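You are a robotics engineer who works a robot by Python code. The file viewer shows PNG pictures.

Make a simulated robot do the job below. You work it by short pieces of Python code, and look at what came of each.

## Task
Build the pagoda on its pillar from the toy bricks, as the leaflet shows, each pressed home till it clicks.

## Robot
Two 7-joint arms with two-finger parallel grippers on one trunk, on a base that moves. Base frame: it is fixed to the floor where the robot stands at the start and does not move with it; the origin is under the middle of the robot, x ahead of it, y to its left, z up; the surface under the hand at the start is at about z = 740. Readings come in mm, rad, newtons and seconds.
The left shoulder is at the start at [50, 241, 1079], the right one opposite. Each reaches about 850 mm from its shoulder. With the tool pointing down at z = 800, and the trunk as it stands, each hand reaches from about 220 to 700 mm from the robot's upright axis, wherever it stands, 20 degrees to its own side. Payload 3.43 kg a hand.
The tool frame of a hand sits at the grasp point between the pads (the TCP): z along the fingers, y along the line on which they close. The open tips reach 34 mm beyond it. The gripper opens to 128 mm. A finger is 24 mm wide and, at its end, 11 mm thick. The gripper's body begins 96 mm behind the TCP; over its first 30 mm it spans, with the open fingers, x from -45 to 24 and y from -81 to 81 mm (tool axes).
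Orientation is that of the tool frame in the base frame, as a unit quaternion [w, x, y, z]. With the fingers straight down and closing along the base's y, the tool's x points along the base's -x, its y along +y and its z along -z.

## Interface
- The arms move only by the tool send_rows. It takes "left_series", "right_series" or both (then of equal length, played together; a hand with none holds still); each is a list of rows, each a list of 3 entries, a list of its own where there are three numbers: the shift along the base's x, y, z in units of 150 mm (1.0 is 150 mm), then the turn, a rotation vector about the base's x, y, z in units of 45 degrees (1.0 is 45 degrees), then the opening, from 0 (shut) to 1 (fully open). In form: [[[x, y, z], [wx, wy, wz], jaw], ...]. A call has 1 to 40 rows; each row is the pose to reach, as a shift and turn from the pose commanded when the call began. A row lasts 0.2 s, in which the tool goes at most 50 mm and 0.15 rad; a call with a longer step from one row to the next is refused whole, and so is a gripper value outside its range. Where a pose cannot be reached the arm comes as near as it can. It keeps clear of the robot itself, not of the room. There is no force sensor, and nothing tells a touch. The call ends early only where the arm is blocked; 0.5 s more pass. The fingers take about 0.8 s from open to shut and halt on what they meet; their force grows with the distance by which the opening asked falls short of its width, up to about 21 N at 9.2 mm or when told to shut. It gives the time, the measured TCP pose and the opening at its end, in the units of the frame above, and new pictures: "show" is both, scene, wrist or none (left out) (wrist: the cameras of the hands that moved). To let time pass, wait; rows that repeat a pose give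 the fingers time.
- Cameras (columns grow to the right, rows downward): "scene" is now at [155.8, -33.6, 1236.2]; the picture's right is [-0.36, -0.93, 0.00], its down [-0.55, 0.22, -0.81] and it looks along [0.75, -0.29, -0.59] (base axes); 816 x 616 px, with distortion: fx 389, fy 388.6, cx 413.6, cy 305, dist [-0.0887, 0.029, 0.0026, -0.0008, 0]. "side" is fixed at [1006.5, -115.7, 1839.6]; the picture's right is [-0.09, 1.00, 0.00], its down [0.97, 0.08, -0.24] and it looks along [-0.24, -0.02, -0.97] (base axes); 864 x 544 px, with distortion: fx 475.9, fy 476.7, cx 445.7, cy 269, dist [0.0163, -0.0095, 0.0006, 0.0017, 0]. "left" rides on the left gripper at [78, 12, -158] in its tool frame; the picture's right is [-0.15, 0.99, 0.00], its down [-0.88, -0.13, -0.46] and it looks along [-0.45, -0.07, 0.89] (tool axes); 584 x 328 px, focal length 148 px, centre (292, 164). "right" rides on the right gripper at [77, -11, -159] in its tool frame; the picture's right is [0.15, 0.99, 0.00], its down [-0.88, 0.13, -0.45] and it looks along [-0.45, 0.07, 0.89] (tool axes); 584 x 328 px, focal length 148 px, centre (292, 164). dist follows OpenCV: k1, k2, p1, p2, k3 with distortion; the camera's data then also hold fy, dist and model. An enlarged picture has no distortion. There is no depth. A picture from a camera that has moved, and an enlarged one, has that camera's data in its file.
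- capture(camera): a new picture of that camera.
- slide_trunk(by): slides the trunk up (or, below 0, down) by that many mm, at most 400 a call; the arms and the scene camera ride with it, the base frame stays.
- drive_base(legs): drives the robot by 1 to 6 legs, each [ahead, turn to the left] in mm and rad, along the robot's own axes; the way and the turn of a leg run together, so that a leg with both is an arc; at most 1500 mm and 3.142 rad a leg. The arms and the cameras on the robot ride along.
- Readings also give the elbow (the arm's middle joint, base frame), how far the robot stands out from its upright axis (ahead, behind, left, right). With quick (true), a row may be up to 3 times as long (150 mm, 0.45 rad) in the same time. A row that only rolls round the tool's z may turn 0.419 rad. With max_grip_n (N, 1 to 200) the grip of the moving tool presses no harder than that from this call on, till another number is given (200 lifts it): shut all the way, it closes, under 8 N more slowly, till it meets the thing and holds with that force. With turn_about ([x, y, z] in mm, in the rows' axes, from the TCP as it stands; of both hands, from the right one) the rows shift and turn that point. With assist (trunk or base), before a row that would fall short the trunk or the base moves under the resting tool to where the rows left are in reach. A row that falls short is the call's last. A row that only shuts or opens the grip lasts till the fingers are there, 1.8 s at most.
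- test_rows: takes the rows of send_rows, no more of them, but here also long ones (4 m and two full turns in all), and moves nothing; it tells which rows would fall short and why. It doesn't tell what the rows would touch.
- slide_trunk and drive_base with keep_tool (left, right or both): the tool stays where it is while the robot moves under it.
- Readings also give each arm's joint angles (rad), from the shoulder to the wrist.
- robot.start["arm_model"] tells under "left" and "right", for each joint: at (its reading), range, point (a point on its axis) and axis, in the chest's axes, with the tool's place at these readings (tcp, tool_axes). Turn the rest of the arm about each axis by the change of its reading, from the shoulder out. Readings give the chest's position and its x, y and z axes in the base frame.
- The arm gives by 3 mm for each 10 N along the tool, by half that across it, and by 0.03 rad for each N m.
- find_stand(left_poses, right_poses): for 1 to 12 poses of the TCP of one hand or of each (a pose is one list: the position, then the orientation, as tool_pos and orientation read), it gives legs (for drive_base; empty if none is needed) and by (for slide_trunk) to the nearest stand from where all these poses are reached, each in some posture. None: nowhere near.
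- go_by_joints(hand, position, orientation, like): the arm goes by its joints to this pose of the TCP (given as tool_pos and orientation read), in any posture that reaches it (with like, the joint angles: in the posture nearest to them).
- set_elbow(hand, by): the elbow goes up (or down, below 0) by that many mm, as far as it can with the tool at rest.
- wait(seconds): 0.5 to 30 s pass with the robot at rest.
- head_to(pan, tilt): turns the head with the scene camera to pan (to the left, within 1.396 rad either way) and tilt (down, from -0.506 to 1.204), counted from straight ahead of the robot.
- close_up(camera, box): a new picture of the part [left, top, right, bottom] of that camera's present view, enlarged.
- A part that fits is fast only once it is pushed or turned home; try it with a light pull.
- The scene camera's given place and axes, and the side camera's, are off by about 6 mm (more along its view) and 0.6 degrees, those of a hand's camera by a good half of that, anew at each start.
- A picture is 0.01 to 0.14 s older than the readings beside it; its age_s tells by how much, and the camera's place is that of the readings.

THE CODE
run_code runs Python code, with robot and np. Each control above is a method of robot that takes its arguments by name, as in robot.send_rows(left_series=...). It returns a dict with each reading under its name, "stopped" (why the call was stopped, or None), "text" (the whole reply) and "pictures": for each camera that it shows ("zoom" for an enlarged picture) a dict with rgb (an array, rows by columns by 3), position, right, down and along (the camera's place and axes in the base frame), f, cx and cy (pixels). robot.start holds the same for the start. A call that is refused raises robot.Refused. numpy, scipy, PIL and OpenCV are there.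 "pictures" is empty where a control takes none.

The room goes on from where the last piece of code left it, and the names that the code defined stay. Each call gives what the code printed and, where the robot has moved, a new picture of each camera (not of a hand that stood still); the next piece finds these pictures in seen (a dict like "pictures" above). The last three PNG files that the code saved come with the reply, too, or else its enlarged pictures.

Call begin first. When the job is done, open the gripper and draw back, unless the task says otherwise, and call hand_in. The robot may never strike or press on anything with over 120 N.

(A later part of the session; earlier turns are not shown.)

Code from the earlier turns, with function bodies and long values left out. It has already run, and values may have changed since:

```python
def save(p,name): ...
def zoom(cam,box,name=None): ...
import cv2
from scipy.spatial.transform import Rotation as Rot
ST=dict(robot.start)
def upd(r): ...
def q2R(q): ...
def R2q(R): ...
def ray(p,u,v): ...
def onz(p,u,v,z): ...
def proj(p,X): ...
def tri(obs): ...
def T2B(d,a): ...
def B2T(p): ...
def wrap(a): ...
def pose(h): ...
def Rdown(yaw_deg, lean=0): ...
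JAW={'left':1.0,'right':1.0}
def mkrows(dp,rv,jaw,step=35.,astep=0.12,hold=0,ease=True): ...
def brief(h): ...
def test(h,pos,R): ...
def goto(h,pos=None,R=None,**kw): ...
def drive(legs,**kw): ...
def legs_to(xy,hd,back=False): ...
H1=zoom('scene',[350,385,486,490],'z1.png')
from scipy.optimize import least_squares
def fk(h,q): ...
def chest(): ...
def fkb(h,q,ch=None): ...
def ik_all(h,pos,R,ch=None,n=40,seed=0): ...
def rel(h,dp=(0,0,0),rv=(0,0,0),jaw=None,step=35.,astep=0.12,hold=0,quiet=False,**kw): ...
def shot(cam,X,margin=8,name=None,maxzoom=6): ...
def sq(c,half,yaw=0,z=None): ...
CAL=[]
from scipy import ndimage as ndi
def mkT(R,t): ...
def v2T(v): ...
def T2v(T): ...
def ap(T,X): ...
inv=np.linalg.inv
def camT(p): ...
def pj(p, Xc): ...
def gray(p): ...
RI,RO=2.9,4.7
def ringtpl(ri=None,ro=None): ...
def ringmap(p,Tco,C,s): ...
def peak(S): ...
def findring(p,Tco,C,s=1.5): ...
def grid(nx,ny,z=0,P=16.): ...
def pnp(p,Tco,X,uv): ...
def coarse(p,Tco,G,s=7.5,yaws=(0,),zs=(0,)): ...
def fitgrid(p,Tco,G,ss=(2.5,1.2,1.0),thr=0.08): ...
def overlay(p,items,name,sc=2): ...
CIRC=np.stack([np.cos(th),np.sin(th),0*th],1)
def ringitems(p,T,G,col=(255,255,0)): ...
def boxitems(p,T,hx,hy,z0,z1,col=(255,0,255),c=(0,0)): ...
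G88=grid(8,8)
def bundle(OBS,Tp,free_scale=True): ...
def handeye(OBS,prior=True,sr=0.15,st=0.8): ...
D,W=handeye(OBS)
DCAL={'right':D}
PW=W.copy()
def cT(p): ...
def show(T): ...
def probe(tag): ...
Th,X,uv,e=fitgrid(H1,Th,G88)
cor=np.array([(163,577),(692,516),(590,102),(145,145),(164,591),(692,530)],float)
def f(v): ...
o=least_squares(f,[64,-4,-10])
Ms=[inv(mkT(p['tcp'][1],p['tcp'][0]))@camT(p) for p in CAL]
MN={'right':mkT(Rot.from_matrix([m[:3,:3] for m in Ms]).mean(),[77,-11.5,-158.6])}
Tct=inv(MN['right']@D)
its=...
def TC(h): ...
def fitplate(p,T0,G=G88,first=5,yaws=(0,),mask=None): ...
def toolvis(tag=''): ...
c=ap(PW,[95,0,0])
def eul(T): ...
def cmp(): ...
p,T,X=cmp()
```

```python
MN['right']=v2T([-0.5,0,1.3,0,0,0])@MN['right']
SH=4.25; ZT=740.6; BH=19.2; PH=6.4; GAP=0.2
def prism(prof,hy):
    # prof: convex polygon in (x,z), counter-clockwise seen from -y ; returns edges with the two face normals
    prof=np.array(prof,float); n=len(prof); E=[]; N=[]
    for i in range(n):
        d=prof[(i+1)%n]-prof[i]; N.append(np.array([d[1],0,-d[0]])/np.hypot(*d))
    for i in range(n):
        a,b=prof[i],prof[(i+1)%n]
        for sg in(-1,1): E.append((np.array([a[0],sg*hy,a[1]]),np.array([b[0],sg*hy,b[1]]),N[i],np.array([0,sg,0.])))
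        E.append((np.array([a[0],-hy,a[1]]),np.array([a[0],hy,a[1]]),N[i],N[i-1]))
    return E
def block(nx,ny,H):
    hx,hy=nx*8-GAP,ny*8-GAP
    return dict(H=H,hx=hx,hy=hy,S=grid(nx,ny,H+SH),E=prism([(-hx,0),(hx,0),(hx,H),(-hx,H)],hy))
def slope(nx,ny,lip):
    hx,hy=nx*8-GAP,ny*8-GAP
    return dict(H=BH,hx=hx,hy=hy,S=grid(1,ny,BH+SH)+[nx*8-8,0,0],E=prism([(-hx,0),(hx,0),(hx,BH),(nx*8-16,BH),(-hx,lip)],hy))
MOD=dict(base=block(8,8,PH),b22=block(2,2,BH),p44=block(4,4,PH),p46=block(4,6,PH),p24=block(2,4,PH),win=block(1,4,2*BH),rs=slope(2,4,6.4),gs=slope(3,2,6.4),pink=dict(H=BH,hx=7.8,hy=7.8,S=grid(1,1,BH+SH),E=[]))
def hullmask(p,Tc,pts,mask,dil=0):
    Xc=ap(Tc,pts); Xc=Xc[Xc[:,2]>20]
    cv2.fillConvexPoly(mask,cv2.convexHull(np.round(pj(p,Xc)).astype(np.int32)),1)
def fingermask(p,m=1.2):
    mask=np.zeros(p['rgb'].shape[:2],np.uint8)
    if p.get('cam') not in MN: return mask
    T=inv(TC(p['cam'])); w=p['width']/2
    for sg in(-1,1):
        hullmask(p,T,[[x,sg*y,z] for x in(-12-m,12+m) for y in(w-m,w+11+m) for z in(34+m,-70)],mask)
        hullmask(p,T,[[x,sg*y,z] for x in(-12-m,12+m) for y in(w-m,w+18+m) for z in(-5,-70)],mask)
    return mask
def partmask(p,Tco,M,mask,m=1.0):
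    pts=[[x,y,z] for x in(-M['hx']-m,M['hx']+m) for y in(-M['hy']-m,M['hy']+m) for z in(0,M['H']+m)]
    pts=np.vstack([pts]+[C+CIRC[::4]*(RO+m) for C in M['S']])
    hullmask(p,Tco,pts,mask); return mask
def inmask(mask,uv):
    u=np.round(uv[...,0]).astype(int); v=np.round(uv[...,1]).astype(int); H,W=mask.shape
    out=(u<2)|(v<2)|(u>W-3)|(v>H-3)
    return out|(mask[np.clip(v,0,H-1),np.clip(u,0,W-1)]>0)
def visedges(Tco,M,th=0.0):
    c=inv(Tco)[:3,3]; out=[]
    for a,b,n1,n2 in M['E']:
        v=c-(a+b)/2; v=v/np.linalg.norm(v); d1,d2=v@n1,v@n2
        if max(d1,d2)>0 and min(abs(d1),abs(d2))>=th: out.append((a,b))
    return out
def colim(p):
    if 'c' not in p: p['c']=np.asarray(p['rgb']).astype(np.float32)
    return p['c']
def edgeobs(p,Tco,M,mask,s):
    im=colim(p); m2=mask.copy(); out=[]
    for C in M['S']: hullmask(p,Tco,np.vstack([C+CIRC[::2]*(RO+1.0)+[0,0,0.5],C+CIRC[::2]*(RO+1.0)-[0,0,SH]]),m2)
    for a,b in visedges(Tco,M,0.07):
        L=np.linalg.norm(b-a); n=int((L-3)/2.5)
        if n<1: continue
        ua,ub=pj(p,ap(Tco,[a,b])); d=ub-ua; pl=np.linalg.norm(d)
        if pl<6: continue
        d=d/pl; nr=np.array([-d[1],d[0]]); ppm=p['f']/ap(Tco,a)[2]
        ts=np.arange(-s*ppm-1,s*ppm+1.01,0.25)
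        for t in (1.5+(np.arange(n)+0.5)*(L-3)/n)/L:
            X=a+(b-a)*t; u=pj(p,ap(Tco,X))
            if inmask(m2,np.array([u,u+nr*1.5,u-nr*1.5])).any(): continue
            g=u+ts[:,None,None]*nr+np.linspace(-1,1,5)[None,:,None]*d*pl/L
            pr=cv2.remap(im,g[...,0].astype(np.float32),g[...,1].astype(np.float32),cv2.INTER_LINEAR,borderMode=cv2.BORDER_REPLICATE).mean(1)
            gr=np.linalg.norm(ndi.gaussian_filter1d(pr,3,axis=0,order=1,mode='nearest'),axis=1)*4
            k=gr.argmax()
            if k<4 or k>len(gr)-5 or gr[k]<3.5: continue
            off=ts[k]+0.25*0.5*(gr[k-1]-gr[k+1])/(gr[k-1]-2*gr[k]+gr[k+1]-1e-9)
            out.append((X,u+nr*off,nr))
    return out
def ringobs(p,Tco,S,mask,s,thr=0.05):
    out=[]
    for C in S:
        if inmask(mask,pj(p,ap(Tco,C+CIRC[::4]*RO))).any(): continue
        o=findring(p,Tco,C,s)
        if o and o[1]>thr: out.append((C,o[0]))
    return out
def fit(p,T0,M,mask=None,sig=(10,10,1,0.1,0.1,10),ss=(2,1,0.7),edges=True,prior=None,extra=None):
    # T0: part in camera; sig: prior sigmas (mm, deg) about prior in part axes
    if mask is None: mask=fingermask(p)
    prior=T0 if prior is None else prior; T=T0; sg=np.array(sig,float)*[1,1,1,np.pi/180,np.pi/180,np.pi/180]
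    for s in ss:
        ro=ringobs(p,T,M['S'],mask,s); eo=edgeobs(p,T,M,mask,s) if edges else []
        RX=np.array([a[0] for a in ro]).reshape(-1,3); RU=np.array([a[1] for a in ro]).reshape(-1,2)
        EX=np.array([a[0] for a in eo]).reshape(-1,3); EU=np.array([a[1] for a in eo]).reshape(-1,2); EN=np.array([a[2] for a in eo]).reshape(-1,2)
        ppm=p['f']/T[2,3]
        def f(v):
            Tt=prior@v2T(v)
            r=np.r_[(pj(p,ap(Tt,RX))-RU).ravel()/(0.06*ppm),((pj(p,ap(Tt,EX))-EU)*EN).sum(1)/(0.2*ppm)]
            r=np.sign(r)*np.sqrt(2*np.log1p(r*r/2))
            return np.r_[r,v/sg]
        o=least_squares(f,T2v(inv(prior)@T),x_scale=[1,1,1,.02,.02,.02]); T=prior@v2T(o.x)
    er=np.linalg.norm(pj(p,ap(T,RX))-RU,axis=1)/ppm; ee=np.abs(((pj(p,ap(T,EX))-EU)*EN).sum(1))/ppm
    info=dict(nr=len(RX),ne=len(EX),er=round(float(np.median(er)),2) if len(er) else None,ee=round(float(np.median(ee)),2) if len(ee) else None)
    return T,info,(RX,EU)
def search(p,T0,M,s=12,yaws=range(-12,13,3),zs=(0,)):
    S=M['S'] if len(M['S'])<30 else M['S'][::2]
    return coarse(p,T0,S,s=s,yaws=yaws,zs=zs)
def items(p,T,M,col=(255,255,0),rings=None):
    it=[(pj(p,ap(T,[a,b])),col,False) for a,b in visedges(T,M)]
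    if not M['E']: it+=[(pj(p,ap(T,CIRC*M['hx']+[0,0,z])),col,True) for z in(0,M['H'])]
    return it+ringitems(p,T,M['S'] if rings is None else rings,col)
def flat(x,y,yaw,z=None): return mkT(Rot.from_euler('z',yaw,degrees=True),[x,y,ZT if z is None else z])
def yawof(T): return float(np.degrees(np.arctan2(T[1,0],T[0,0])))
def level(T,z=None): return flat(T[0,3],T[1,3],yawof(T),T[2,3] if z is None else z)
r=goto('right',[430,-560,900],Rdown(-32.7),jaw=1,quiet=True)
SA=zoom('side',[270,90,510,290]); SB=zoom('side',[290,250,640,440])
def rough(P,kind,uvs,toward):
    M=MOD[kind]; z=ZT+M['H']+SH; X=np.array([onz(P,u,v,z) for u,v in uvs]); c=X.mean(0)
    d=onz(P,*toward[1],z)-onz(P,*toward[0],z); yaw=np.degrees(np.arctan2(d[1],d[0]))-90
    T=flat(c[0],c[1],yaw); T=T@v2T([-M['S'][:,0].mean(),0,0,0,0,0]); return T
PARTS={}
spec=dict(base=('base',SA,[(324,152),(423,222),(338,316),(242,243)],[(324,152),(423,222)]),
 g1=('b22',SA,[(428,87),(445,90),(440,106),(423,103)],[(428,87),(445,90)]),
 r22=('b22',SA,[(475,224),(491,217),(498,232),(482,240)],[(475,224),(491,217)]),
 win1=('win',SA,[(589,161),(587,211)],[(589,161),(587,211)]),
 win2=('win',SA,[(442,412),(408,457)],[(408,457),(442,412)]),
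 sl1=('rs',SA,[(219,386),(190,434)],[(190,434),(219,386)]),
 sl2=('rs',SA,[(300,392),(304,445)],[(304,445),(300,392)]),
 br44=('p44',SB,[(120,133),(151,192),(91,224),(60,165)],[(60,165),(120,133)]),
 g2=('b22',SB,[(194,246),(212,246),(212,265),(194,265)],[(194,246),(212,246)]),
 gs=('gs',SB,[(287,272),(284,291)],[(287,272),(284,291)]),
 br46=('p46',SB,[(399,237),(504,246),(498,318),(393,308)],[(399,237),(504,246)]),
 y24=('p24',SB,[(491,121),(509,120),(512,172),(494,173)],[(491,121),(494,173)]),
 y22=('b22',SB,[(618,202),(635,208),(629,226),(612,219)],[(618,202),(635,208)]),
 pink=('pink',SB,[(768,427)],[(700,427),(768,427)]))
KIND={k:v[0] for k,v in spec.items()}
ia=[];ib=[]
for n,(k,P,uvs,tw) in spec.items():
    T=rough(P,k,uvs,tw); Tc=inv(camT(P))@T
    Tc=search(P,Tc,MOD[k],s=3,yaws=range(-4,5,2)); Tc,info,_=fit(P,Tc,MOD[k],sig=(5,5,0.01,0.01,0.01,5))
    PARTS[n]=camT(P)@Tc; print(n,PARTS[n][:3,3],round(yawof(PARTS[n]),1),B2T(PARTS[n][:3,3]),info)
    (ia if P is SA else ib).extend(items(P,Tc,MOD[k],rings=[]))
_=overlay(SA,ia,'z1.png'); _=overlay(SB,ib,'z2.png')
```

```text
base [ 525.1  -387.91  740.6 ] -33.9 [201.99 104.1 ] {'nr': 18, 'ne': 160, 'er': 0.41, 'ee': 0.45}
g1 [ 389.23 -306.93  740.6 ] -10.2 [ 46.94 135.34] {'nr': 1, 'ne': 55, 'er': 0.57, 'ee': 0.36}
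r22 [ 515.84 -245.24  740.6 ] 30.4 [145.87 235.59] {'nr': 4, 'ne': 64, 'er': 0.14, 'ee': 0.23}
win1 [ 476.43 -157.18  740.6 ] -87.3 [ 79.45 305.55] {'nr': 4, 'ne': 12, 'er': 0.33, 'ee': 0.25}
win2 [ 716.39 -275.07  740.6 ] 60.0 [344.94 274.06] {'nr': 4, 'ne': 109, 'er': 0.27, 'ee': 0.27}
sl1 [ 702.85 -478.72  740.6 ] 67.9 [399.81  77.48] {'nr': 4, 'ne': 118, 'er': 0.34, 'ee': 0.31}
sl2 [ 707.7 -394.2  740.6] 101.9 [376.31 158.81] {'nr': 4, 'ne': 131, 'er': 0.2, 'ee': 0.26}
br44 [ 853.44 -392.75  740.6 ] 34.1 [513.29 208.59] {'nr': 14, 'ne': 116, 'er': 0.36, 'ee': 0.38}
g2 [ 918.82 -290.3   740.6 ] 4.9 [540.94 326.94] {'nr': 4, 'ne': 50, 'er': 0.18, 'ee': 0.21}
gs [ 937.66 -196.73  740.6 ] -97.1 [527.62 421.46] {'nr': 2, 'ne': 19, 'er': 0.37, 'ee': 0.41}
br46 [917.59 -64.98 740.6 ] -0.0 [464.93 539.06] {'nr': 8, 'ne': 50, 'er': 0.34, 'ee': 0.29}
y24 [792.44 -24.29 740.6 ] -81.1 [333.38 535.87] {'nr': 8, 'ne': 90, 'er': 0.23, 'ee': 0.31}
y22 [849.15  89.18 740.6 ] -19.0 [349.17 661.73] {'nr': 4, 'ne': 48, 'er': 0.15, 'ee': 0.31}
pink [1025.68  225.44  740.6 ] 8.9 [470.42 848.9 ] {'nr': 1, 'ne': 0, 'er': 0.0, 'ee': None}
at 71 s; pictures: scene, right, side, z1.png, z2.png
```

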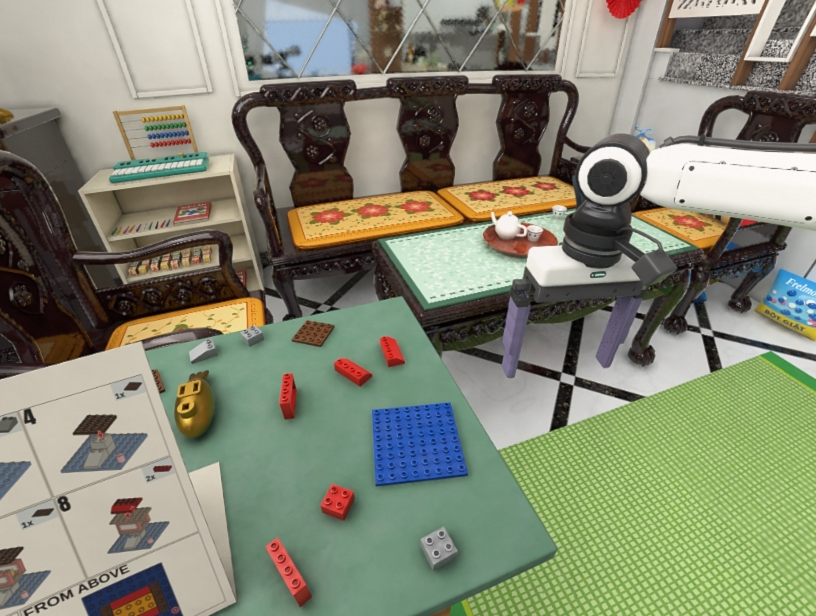

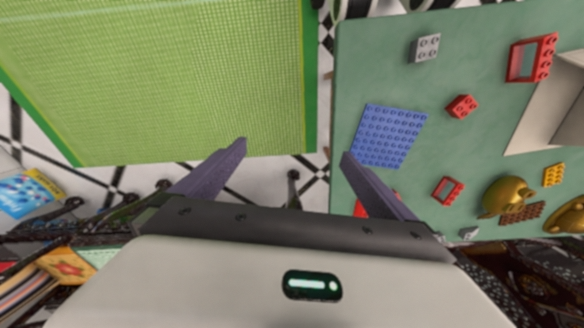

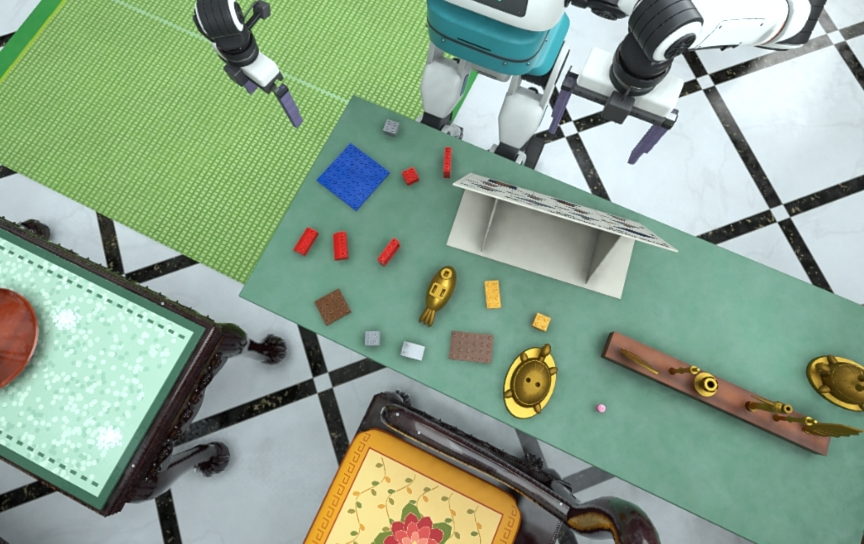

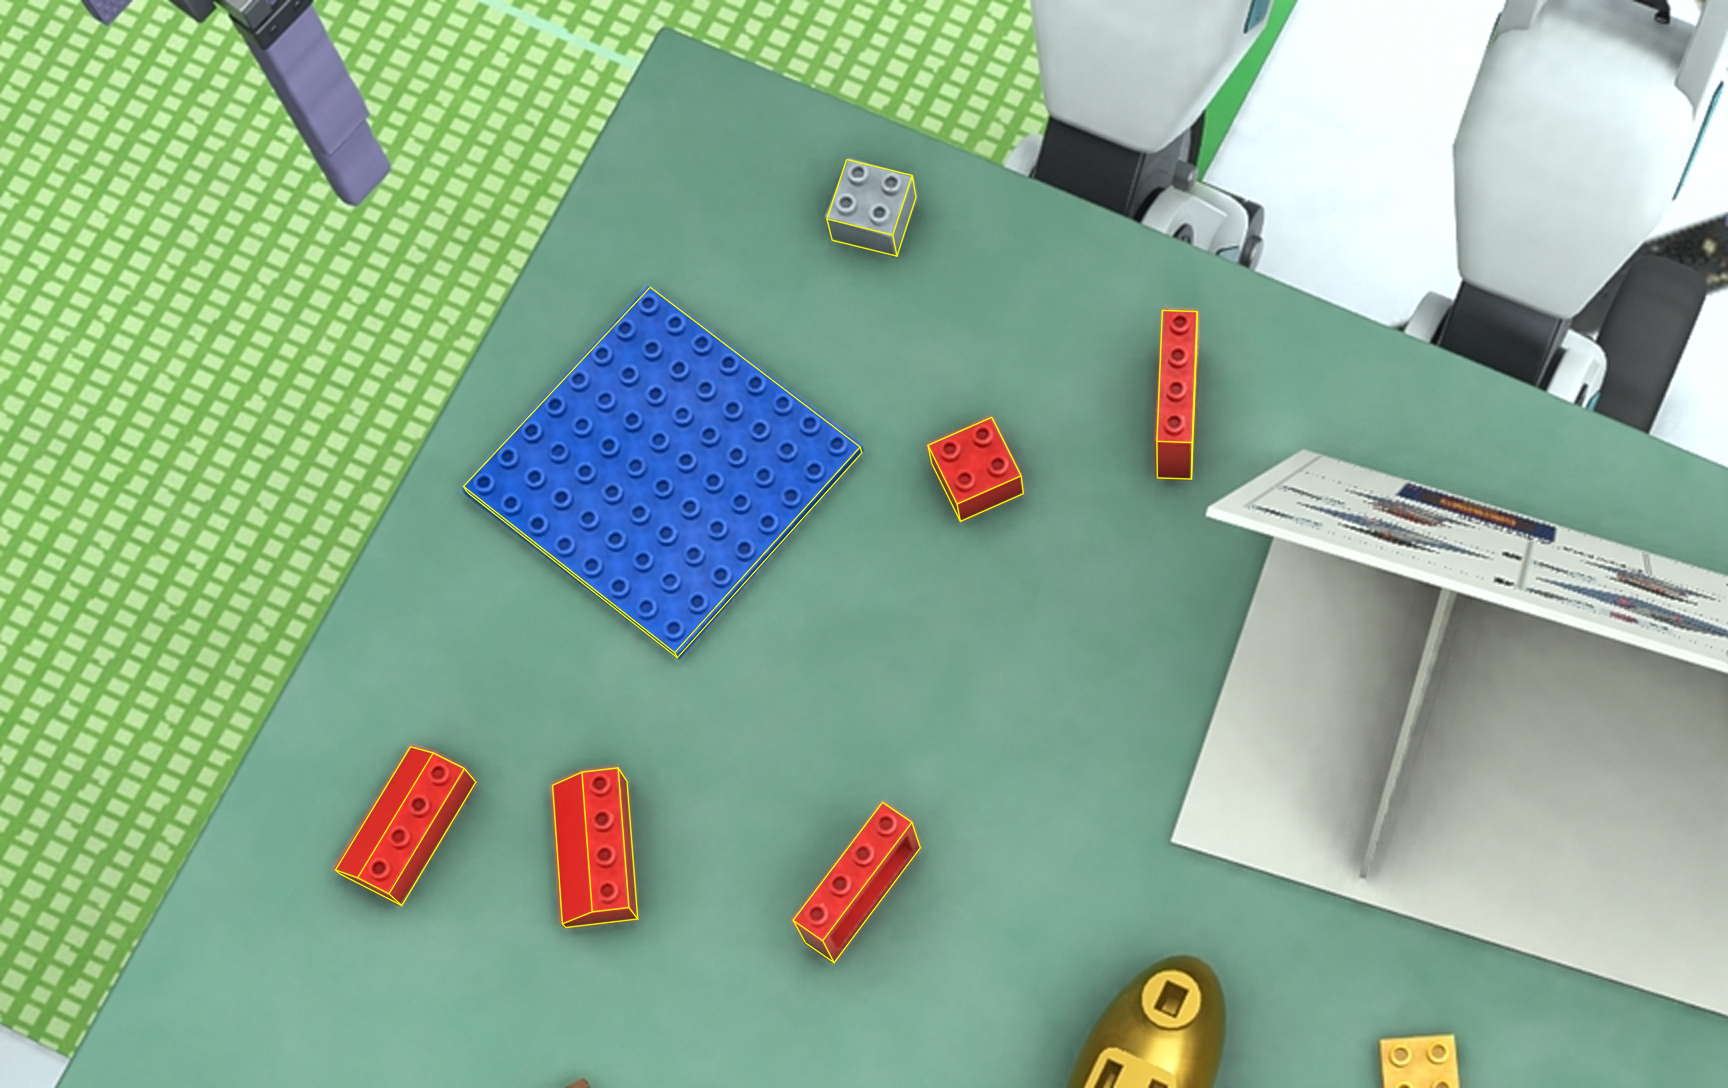

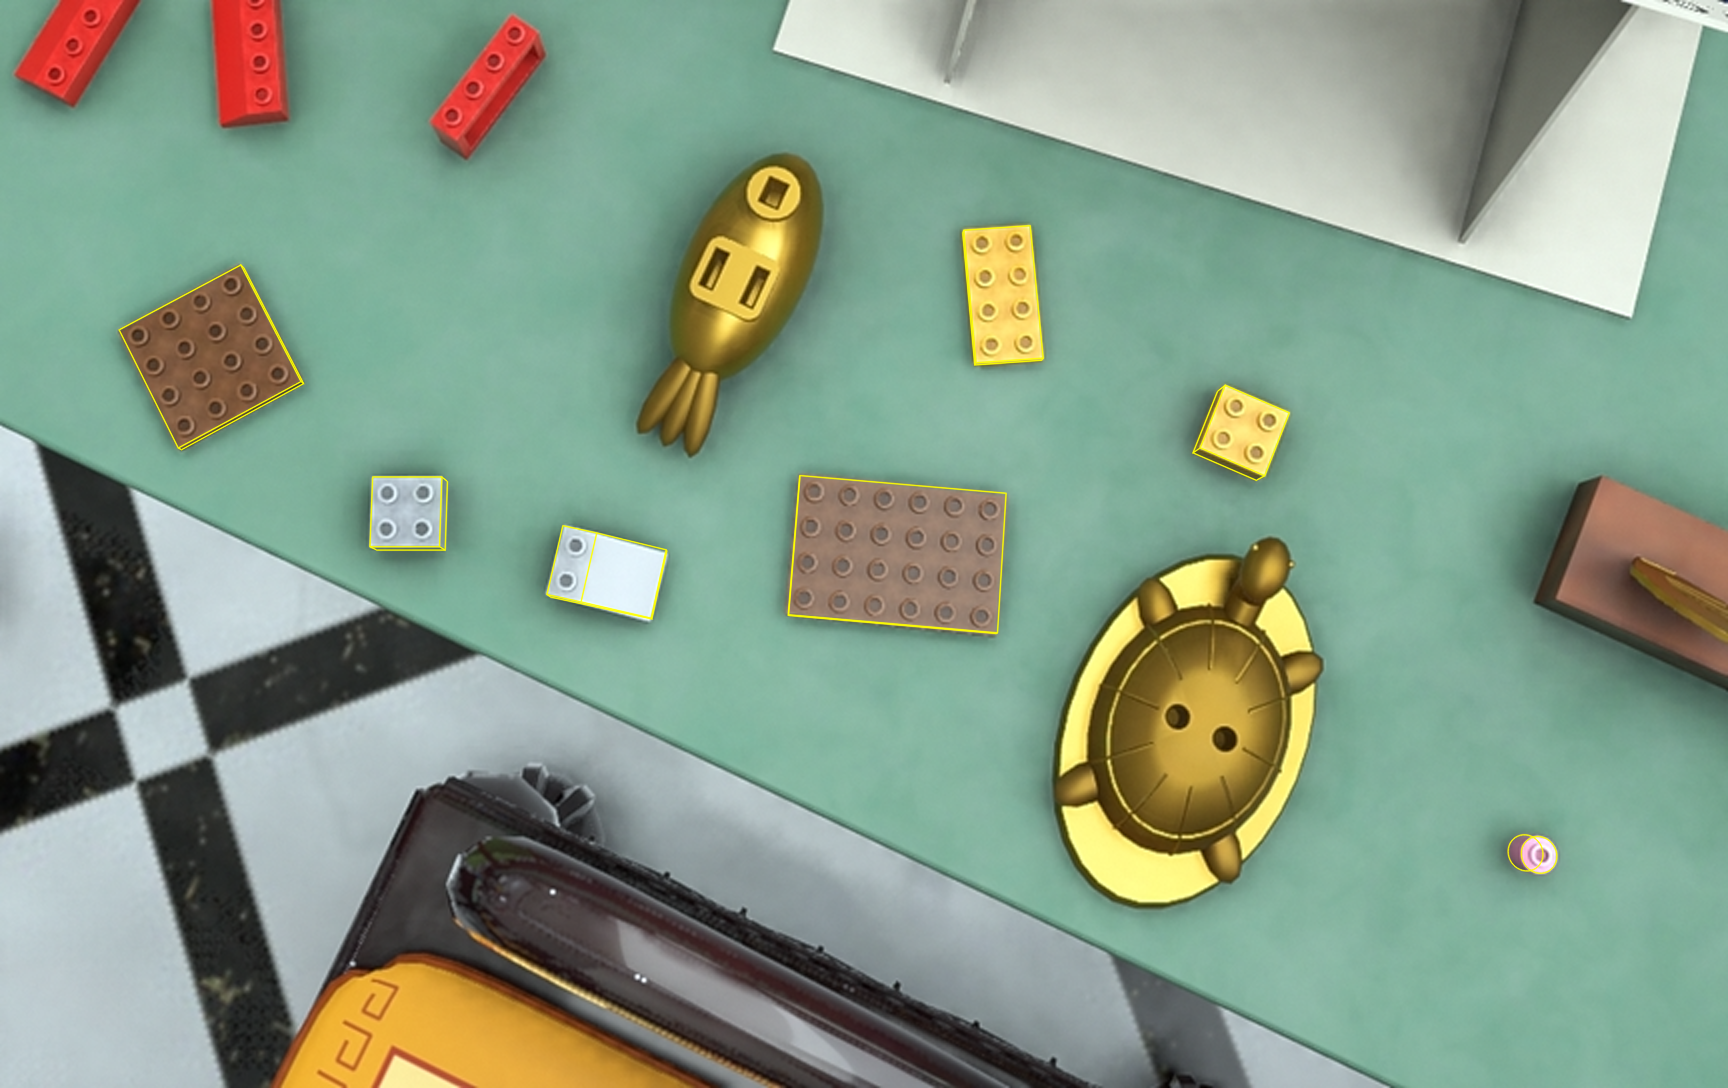

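```python
SIDE0={k:v.copy() for k,v in PARTS.items()}
for k in PARTS: PARTS[k]=v2T([2.5,-4.5,0,0,0,0])@PARTS[k]
PARTS['base']=flat(527.5,-392.4,-32.7)
def corners(M,m=0): return np.array([[x,y,z] for x in(-M['hx']-m,M['hx']+m) for y in(-M['hy']-m,M['hy']+m) for z in(0,M['H']+SH)])
def toolW(p): return cT(p)@inv(TC(p['cam']))
def look(h,n,s=10,m=14,name='z1.png',zs=(0,),yaws=range(-6,7,3),zsig=1.0):
    M=MOD[KIND[n]]; p=shot(h,ap(PARTS[n],corners(M,m)),margin=1)
    T0=inv(cT(p))@level(PARTS[n],ZT)
    T=search(p,T0,M,s=s,yaws=yaws,zs=zs) if s else T0
    T,info,_=fit(p,T,M,sig=(5,5,zsig,0.1,0.1,5 if n!='pink' else 0.01))
    PARTS[n]=cT(p)@T
    print(n,show(PARTS[n]),info)
    overlay(p,items(p,T,M),name)
    return p,T
def gripT(psi,tipz,ox=0,oy=0): return mkT(Rdown(psi),[ox,oy,tipz+34])
def moveT(h,Tnow,Tdes,**kw):
    rv=Rot.from_matrix(Tdes[:3,:3]@Tnow[:3,:3].T).as_rotvec()
    return rel(h,Tdes[:3,3]-Tnow[:3,3],rv,**kw)
def gotoT(h,T,**kw): return goto(h,T[:3,3],Rot.from_matrix(T[:3,:3]),**kw)
def up(T,dz): return v2T([0,0,dz,0,0,0])@T
G=gripT(0,7.5)
r=gotoT('right',up(PARTS['g1']@G,90),jaw=0.55)
r=gotoT('right',up(PARTS['g1']@G,30),hold=3)
p,T=look('right','g1')
print('tool in part',show(inv(PARTS['g1'])@toolW(p)))
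```

```text
right p=[ 392.6 -311.2  870.3] yaw=-10.33 zaxis=[-0.03 -0.34] w=70.0 elbow=[258.9, -568.0, 1191.9] chestz=1080.7 stop=None
right p=[ 390.7 -310.8  813.8] yaw=-10.33 zaxis=[-0.13 -0.22] w=70.0 elbow=[279.8, -562.4, 1162.9] chestz=1077.7 stop=None
g1 [ 391.43 -313.13  740.6 ] eul [  0.     0.   -13.17] {'nr': 4, 'ne': 45, 'er': 0.13, 'ee': 0.13}
tool in part [-4.94  0.09 72.87] eul [-179.7    -0.05 -177.26]
at 74 s; pictures: scene, right, side, z1.png
```

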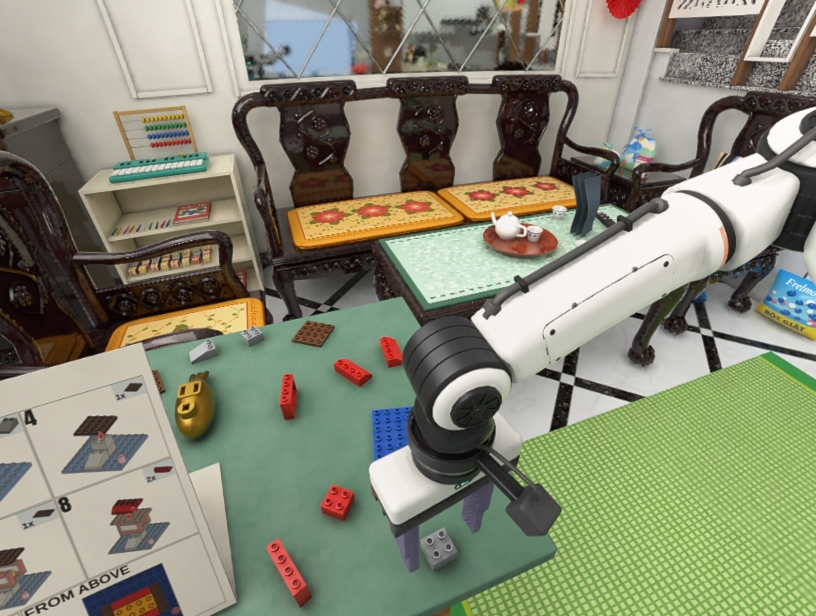

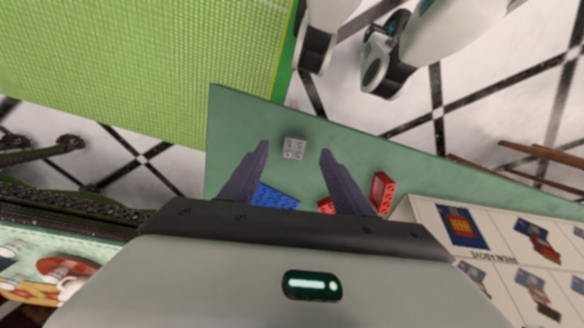

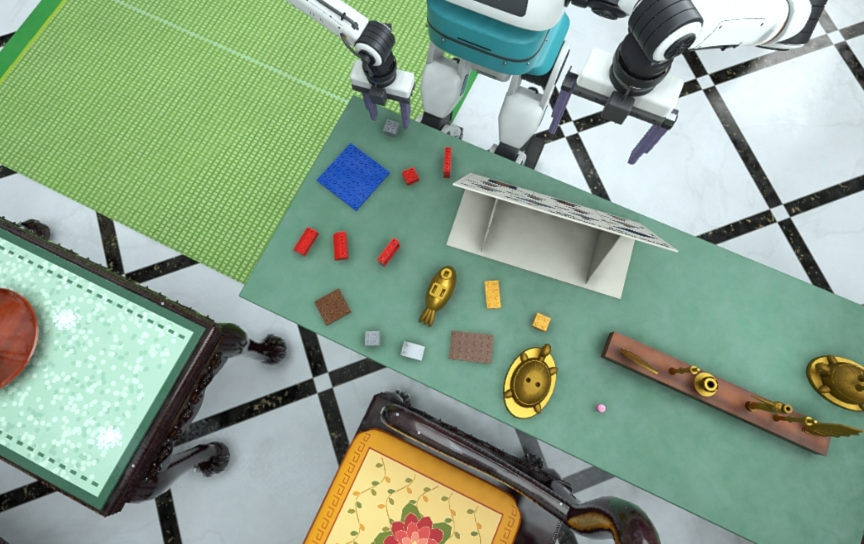

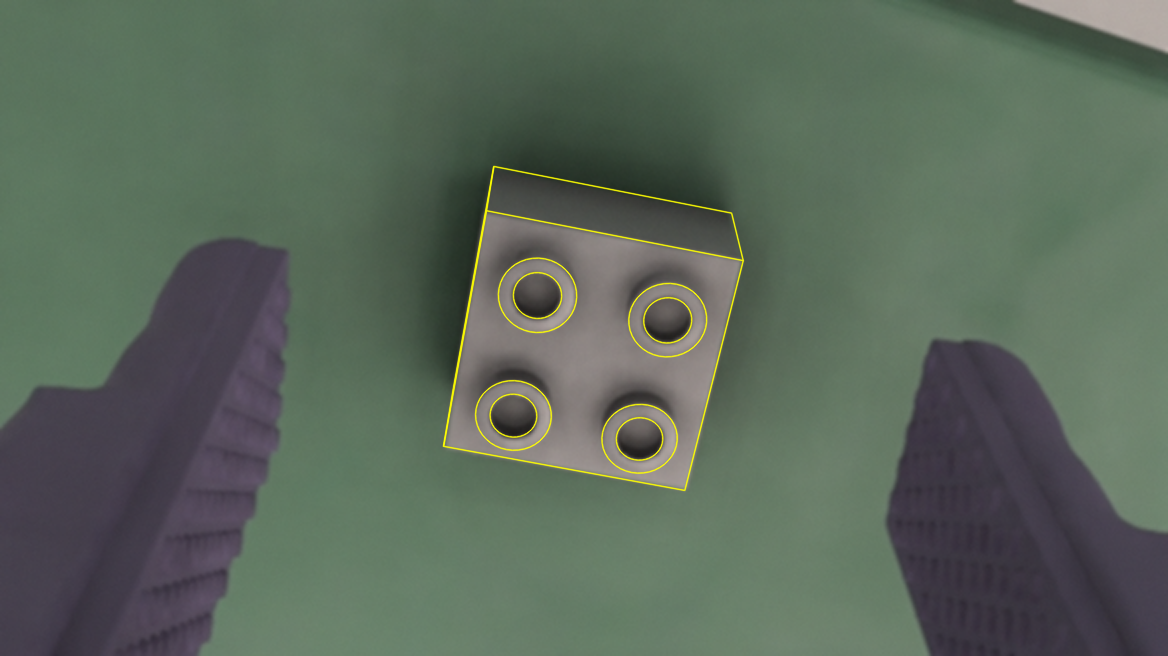

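```python
def settle(t=0.5): upd(robot.wait(seconds=t))
print(show(toolW(p)),p['tcp'][0])
settle(); p,T=look('right','g1',s=4); print(show(toolW(p)),p['tcp'][0])
moveT('right',toolW(p),PARTS['g1']@G,hold=2,step=15); settle()
p,T=look('right','g1',s=4); print(show(toolW(p)),p['tcp'][0])
print('tool in part',show(inv(PARTS['g1'])@toolW(p)))
```

```text
[ 386.63 -311.91  813.47] eul [-179.7    -0.05  169.58] [ 390.7 -310.8  813.8]
g1 [ 391.45 -313.04  740.6 ] eul [  0.     0.   -13.17] {'nr': 4, 'ne': 45, 'er': 0.12, 'ee': 0.13}
[ 386.6  -311.81  813.56] eul [-179.7    -0.06  169.57] [ 390.7 -310.8  813.9]
right p=[ 395.2 -312.3  783.2] yaw=-13.08 zaxis=[-0.3   0.38] w=70.0 elbow=[286.0, -561.9, 1146.6] chestz=1077.7 stop=None
g1 [ 392.9  -313.47  740.6 ] eul [ -0.    -0.   -13.17] {'nr': 4, 'ne': 45, 'er': 0.16, 'ee': 0.06}
[ 392.95 -313.59  784.89] eul [179.7   -0.28 166.88] [ 395.2 -312.3  783.1]
tool in part [ 0.08 -0.11 44.29] eul [ 179.7    -0.28 -179.96]
at 77 s; pictures: scene, right, side, z1.png
```

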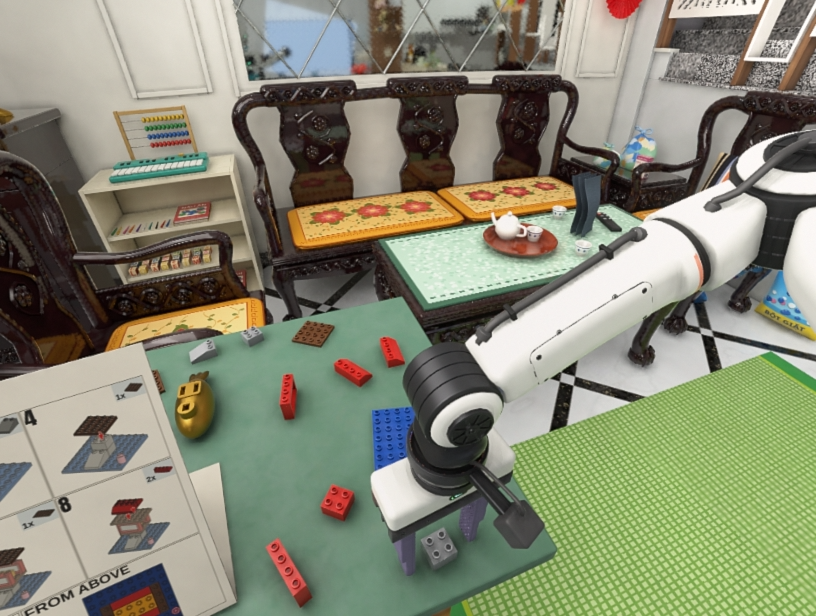

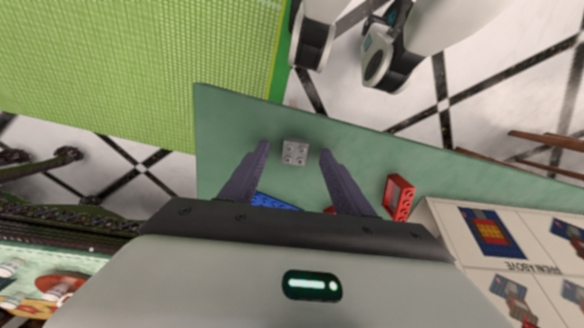

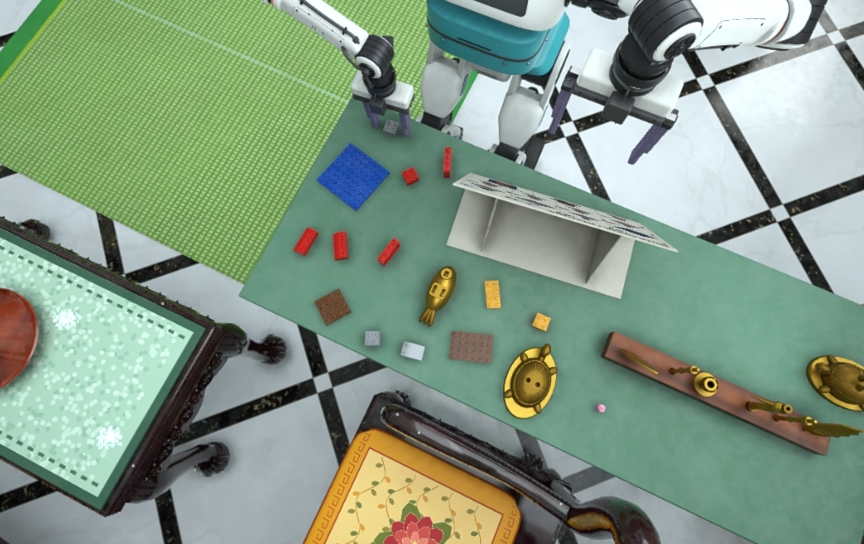

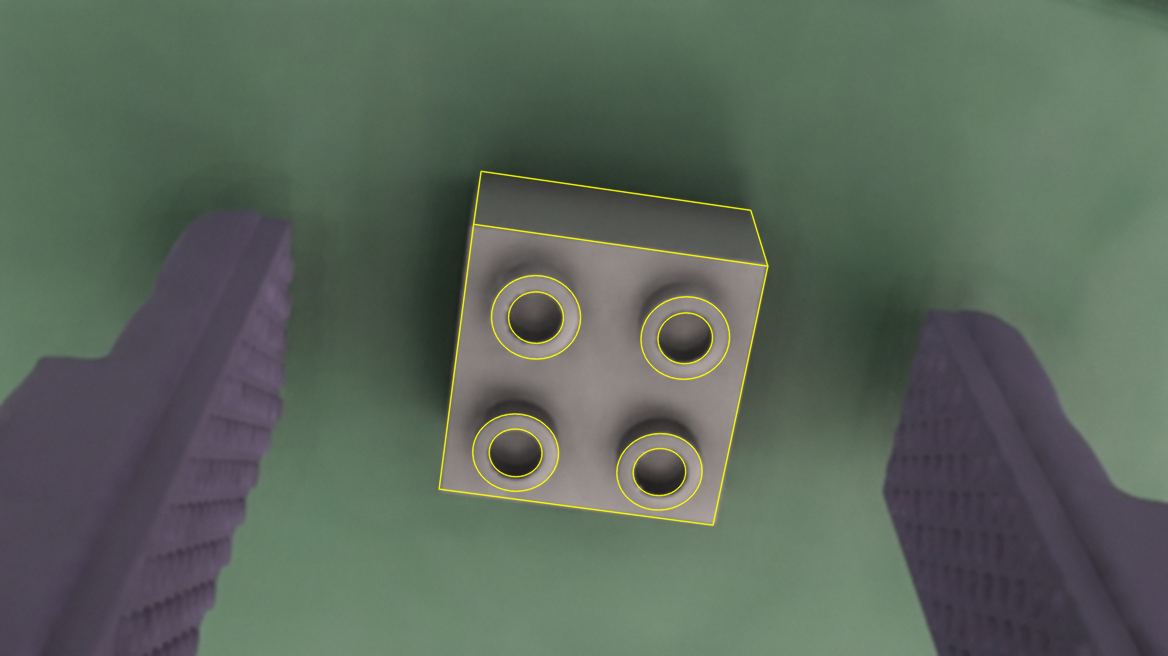

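```python
def fit(p,T0,M,mask=None,sig=(10,10,1,0.1,0.1,10),ss=(2,1,0.7),edges=True,prior=None):
    if mask is None: mask=fingermask(p)
    prior=T0 if prior is None else prior; T=T0; sg=np.array(sig,float)*[1,1,1,np.pi/180,np.pi/180,np.pi/180]
    for s in ss:
        ro=ringobs(p,T,M['S'],mask,s); eo=edgeobs(p,T,M,mask,s) if edges else []
        RX=np.array([a[0] for a in ro]).reshape(-1,3); RU=np.array([a[1] for a in ro]).reshape(-1,2)
        EX=np.array([a[0] for a in eo]).reshape(-1,3); EU=np.array([a[1] for a in eo]).reshape(-1,2); EN=np.array([a[2] for a in eo]).reshape(-1,2)
        ppm=p['f']/T[2,3]; v0=T2v(inv(prior)@T); k=max(1,s)
        def f(dv):
            v=v0+dv; Tt=prior@v2T(v)
            r=np.r_[(pj(p,ap(Tt,RX))-RU).ravel()/(0.08*ppm*k),((pj(p,ap(Tt,EX))-EU)*EN).sum(1)/(0.2*ppm*k)]
            r=np.sign(r)*np.sqrt(2*np.log1p(r*r/2))
            return np.r_[r,v/sg]
        o=least_squares(f,np.zeros(6),x_scale=[1,1,1,.02,.02,.02]); T=prior@v2T(v0+o.x)
    er=np.linalg.norm(pj(p,ap(T,RX))-RU,axis=1)/ppm; ee=np.abs(((pj(p,ap(T,EX))-EU)*EN).sum(1))/ppm
    info=dict(nr=len(RX),ne=len(EX),er=round(float(np.median(er)),2) if len(er) else None,ee=round(float(np.median(ee)),2) if len(ee) else None)
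    return T,info,(RX,EU)
p,T=look('right','g1',s=4); print('tool in part',show(inv(PARTS['g1'])@toolW(p)))
T2,info,_=fit(p,T,MOD['b22'],sig=(5,5,10,5,5,5)); print('free',show(cT(p)@T2),info)
T2,info,_=fit(p,T,MOD['b22'],sig=(5,5,10,5,5,5),edges=False); print('rings only',show(cT(p)@T2),info)
```

```text
g1 [ 392.77 -313.47  741.08] eul [ -0.    -0.1  -12.57] {'nr': 4, 'ne': 45, 'er': 0.07, 'ee': 0.04}
tool in part [ 0.28 -0.08 43.81] eul [179.7   -0.38 179.45]
free [ 392.83 -313.53  741.26] eul [ -0.06  -0.54 -12.6 ] {'nr': 4, 'ne': 45, 'er': 0.03, 'ee': 0.03}
rings only [ 392.64 -313.54  741.71] eul [ -0.1  -0.6 -12.6] {'nr': 4, 'ne': 0, 'er': 0.0, 'ee': None}
at 77 s; pictures: z1.png
```

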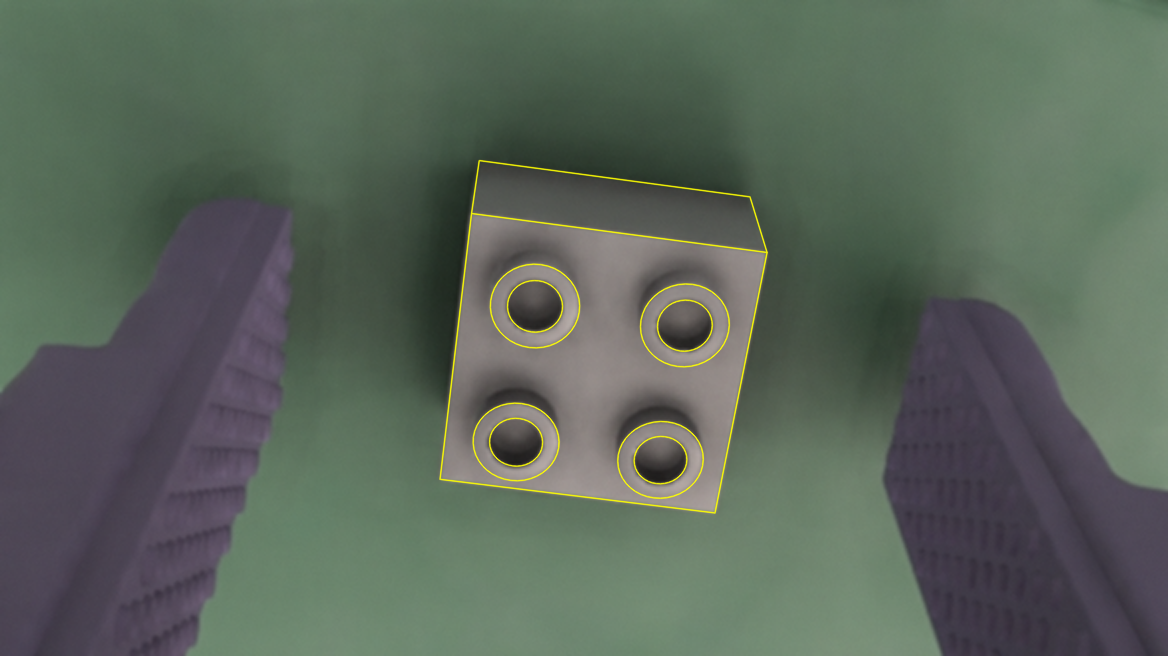

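```python
HELD={}
def jaw(h,w,**kw):
    JAW[h]=float(np.clip(w/128,0,1)); r=upd(robot.send_rows(**{h+'_series':[[[0,0,0],[0,0,0],JAW[h]]]},**kw)); print('width',ST[h+'_width'],r['stopped']); return r
def grasp(h,n,p,T,name='z2.png'):
    M=MOD[KIND[n]]
    jaw(h,0); settle()
    q=shot(h,ap(PARTS[n],corners(M,10)),margin=1)
    T0=inv(cT(q))@PARTS[n]
    T1=search(q,T0,M,s=3,yaws=(-2,0,2) if n!='pink' else (0,))
    T1,info,_=fit(q,T1,M,sig=(3,3,0.5,0.15,0.15,3 if n!='pink' else .01))
    HELD[h]=dict(n=n,T=T1)
    print('in tool',show(TC(h)@T1),info,'w',ST[h+'_width']); overlay(q,items(q,T1,M),name)
def inhand(h,name='z3.png',sig=(2,2,1.5,1,1,1),keep=True):
    n=HELD[h]['n']; M=MOD[KIND[n]]; P,R=pose(h)
    q=shot(h,ap(mkT(R,P)@TC(h)@HELD[h]['T'],corners(M,10)),margin=1)
    T1,info,_=fit(q,HELD[h]['T'],M,sig=sig)
    if keep: HELD[h]['T']=T1
    print('in tool',show(TC(h)@T1),info,'w',ST[h+'_width']); overlay(q,items(q,T1,M),name); return q,T1
moveT('right',toolW(p),PARTS['g1']@G,hold=2); settle()
p,T=look('right','g1',s=3); print('tool in part',show(inv(PARTS['g1'])@toolW(p)))
grasp('right','g1',p,T)
rel('right',[0,0,50],step=20); settle()
q,T1=inhand('right')
```

```text
right p=[ 394.6 -312.7  779.7] yaw=-12.40 zaxis=[0.24 0.09] w=70.0 elbow=[286.8, -559.9, 1149.0] chestz=1081.0 stop=None
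g1 [ 393.7  -314.07  740.4 ] eul [  0.01  -0.11 -12.53] {'nr': 4, 'ne': 44, 'er': 0.06, 'ee': 0.03}
tool in part [ 0.31  0.   41.07] eul [179.91   0.08 179.99]
width 30.7 None
in tool [ 0.31  0.26 41.08] eul [179.92   0.08 179.94] {'nr': 2, 'ne': 32, 'er': 0.08, 'ee': 0.05} w 30.7
right p=[ 394.3 -312.7  828.2] yaw=-12.40 zaxis=[0.24 0.09] w=30.7 elbow=[269.4, -563.9, 1170.0] chestz=1080.9 stop=None
in tool [ 0.16  0.07 41.47] eul [ 179.46    0.08 -179.93] {'nr': 2, 'ne': 31, 'er': 0.1, 'ee': 0.03} w 30.7
at 81 s; pictures: scene, right, side, z1.png, z2.png, z3.png
```

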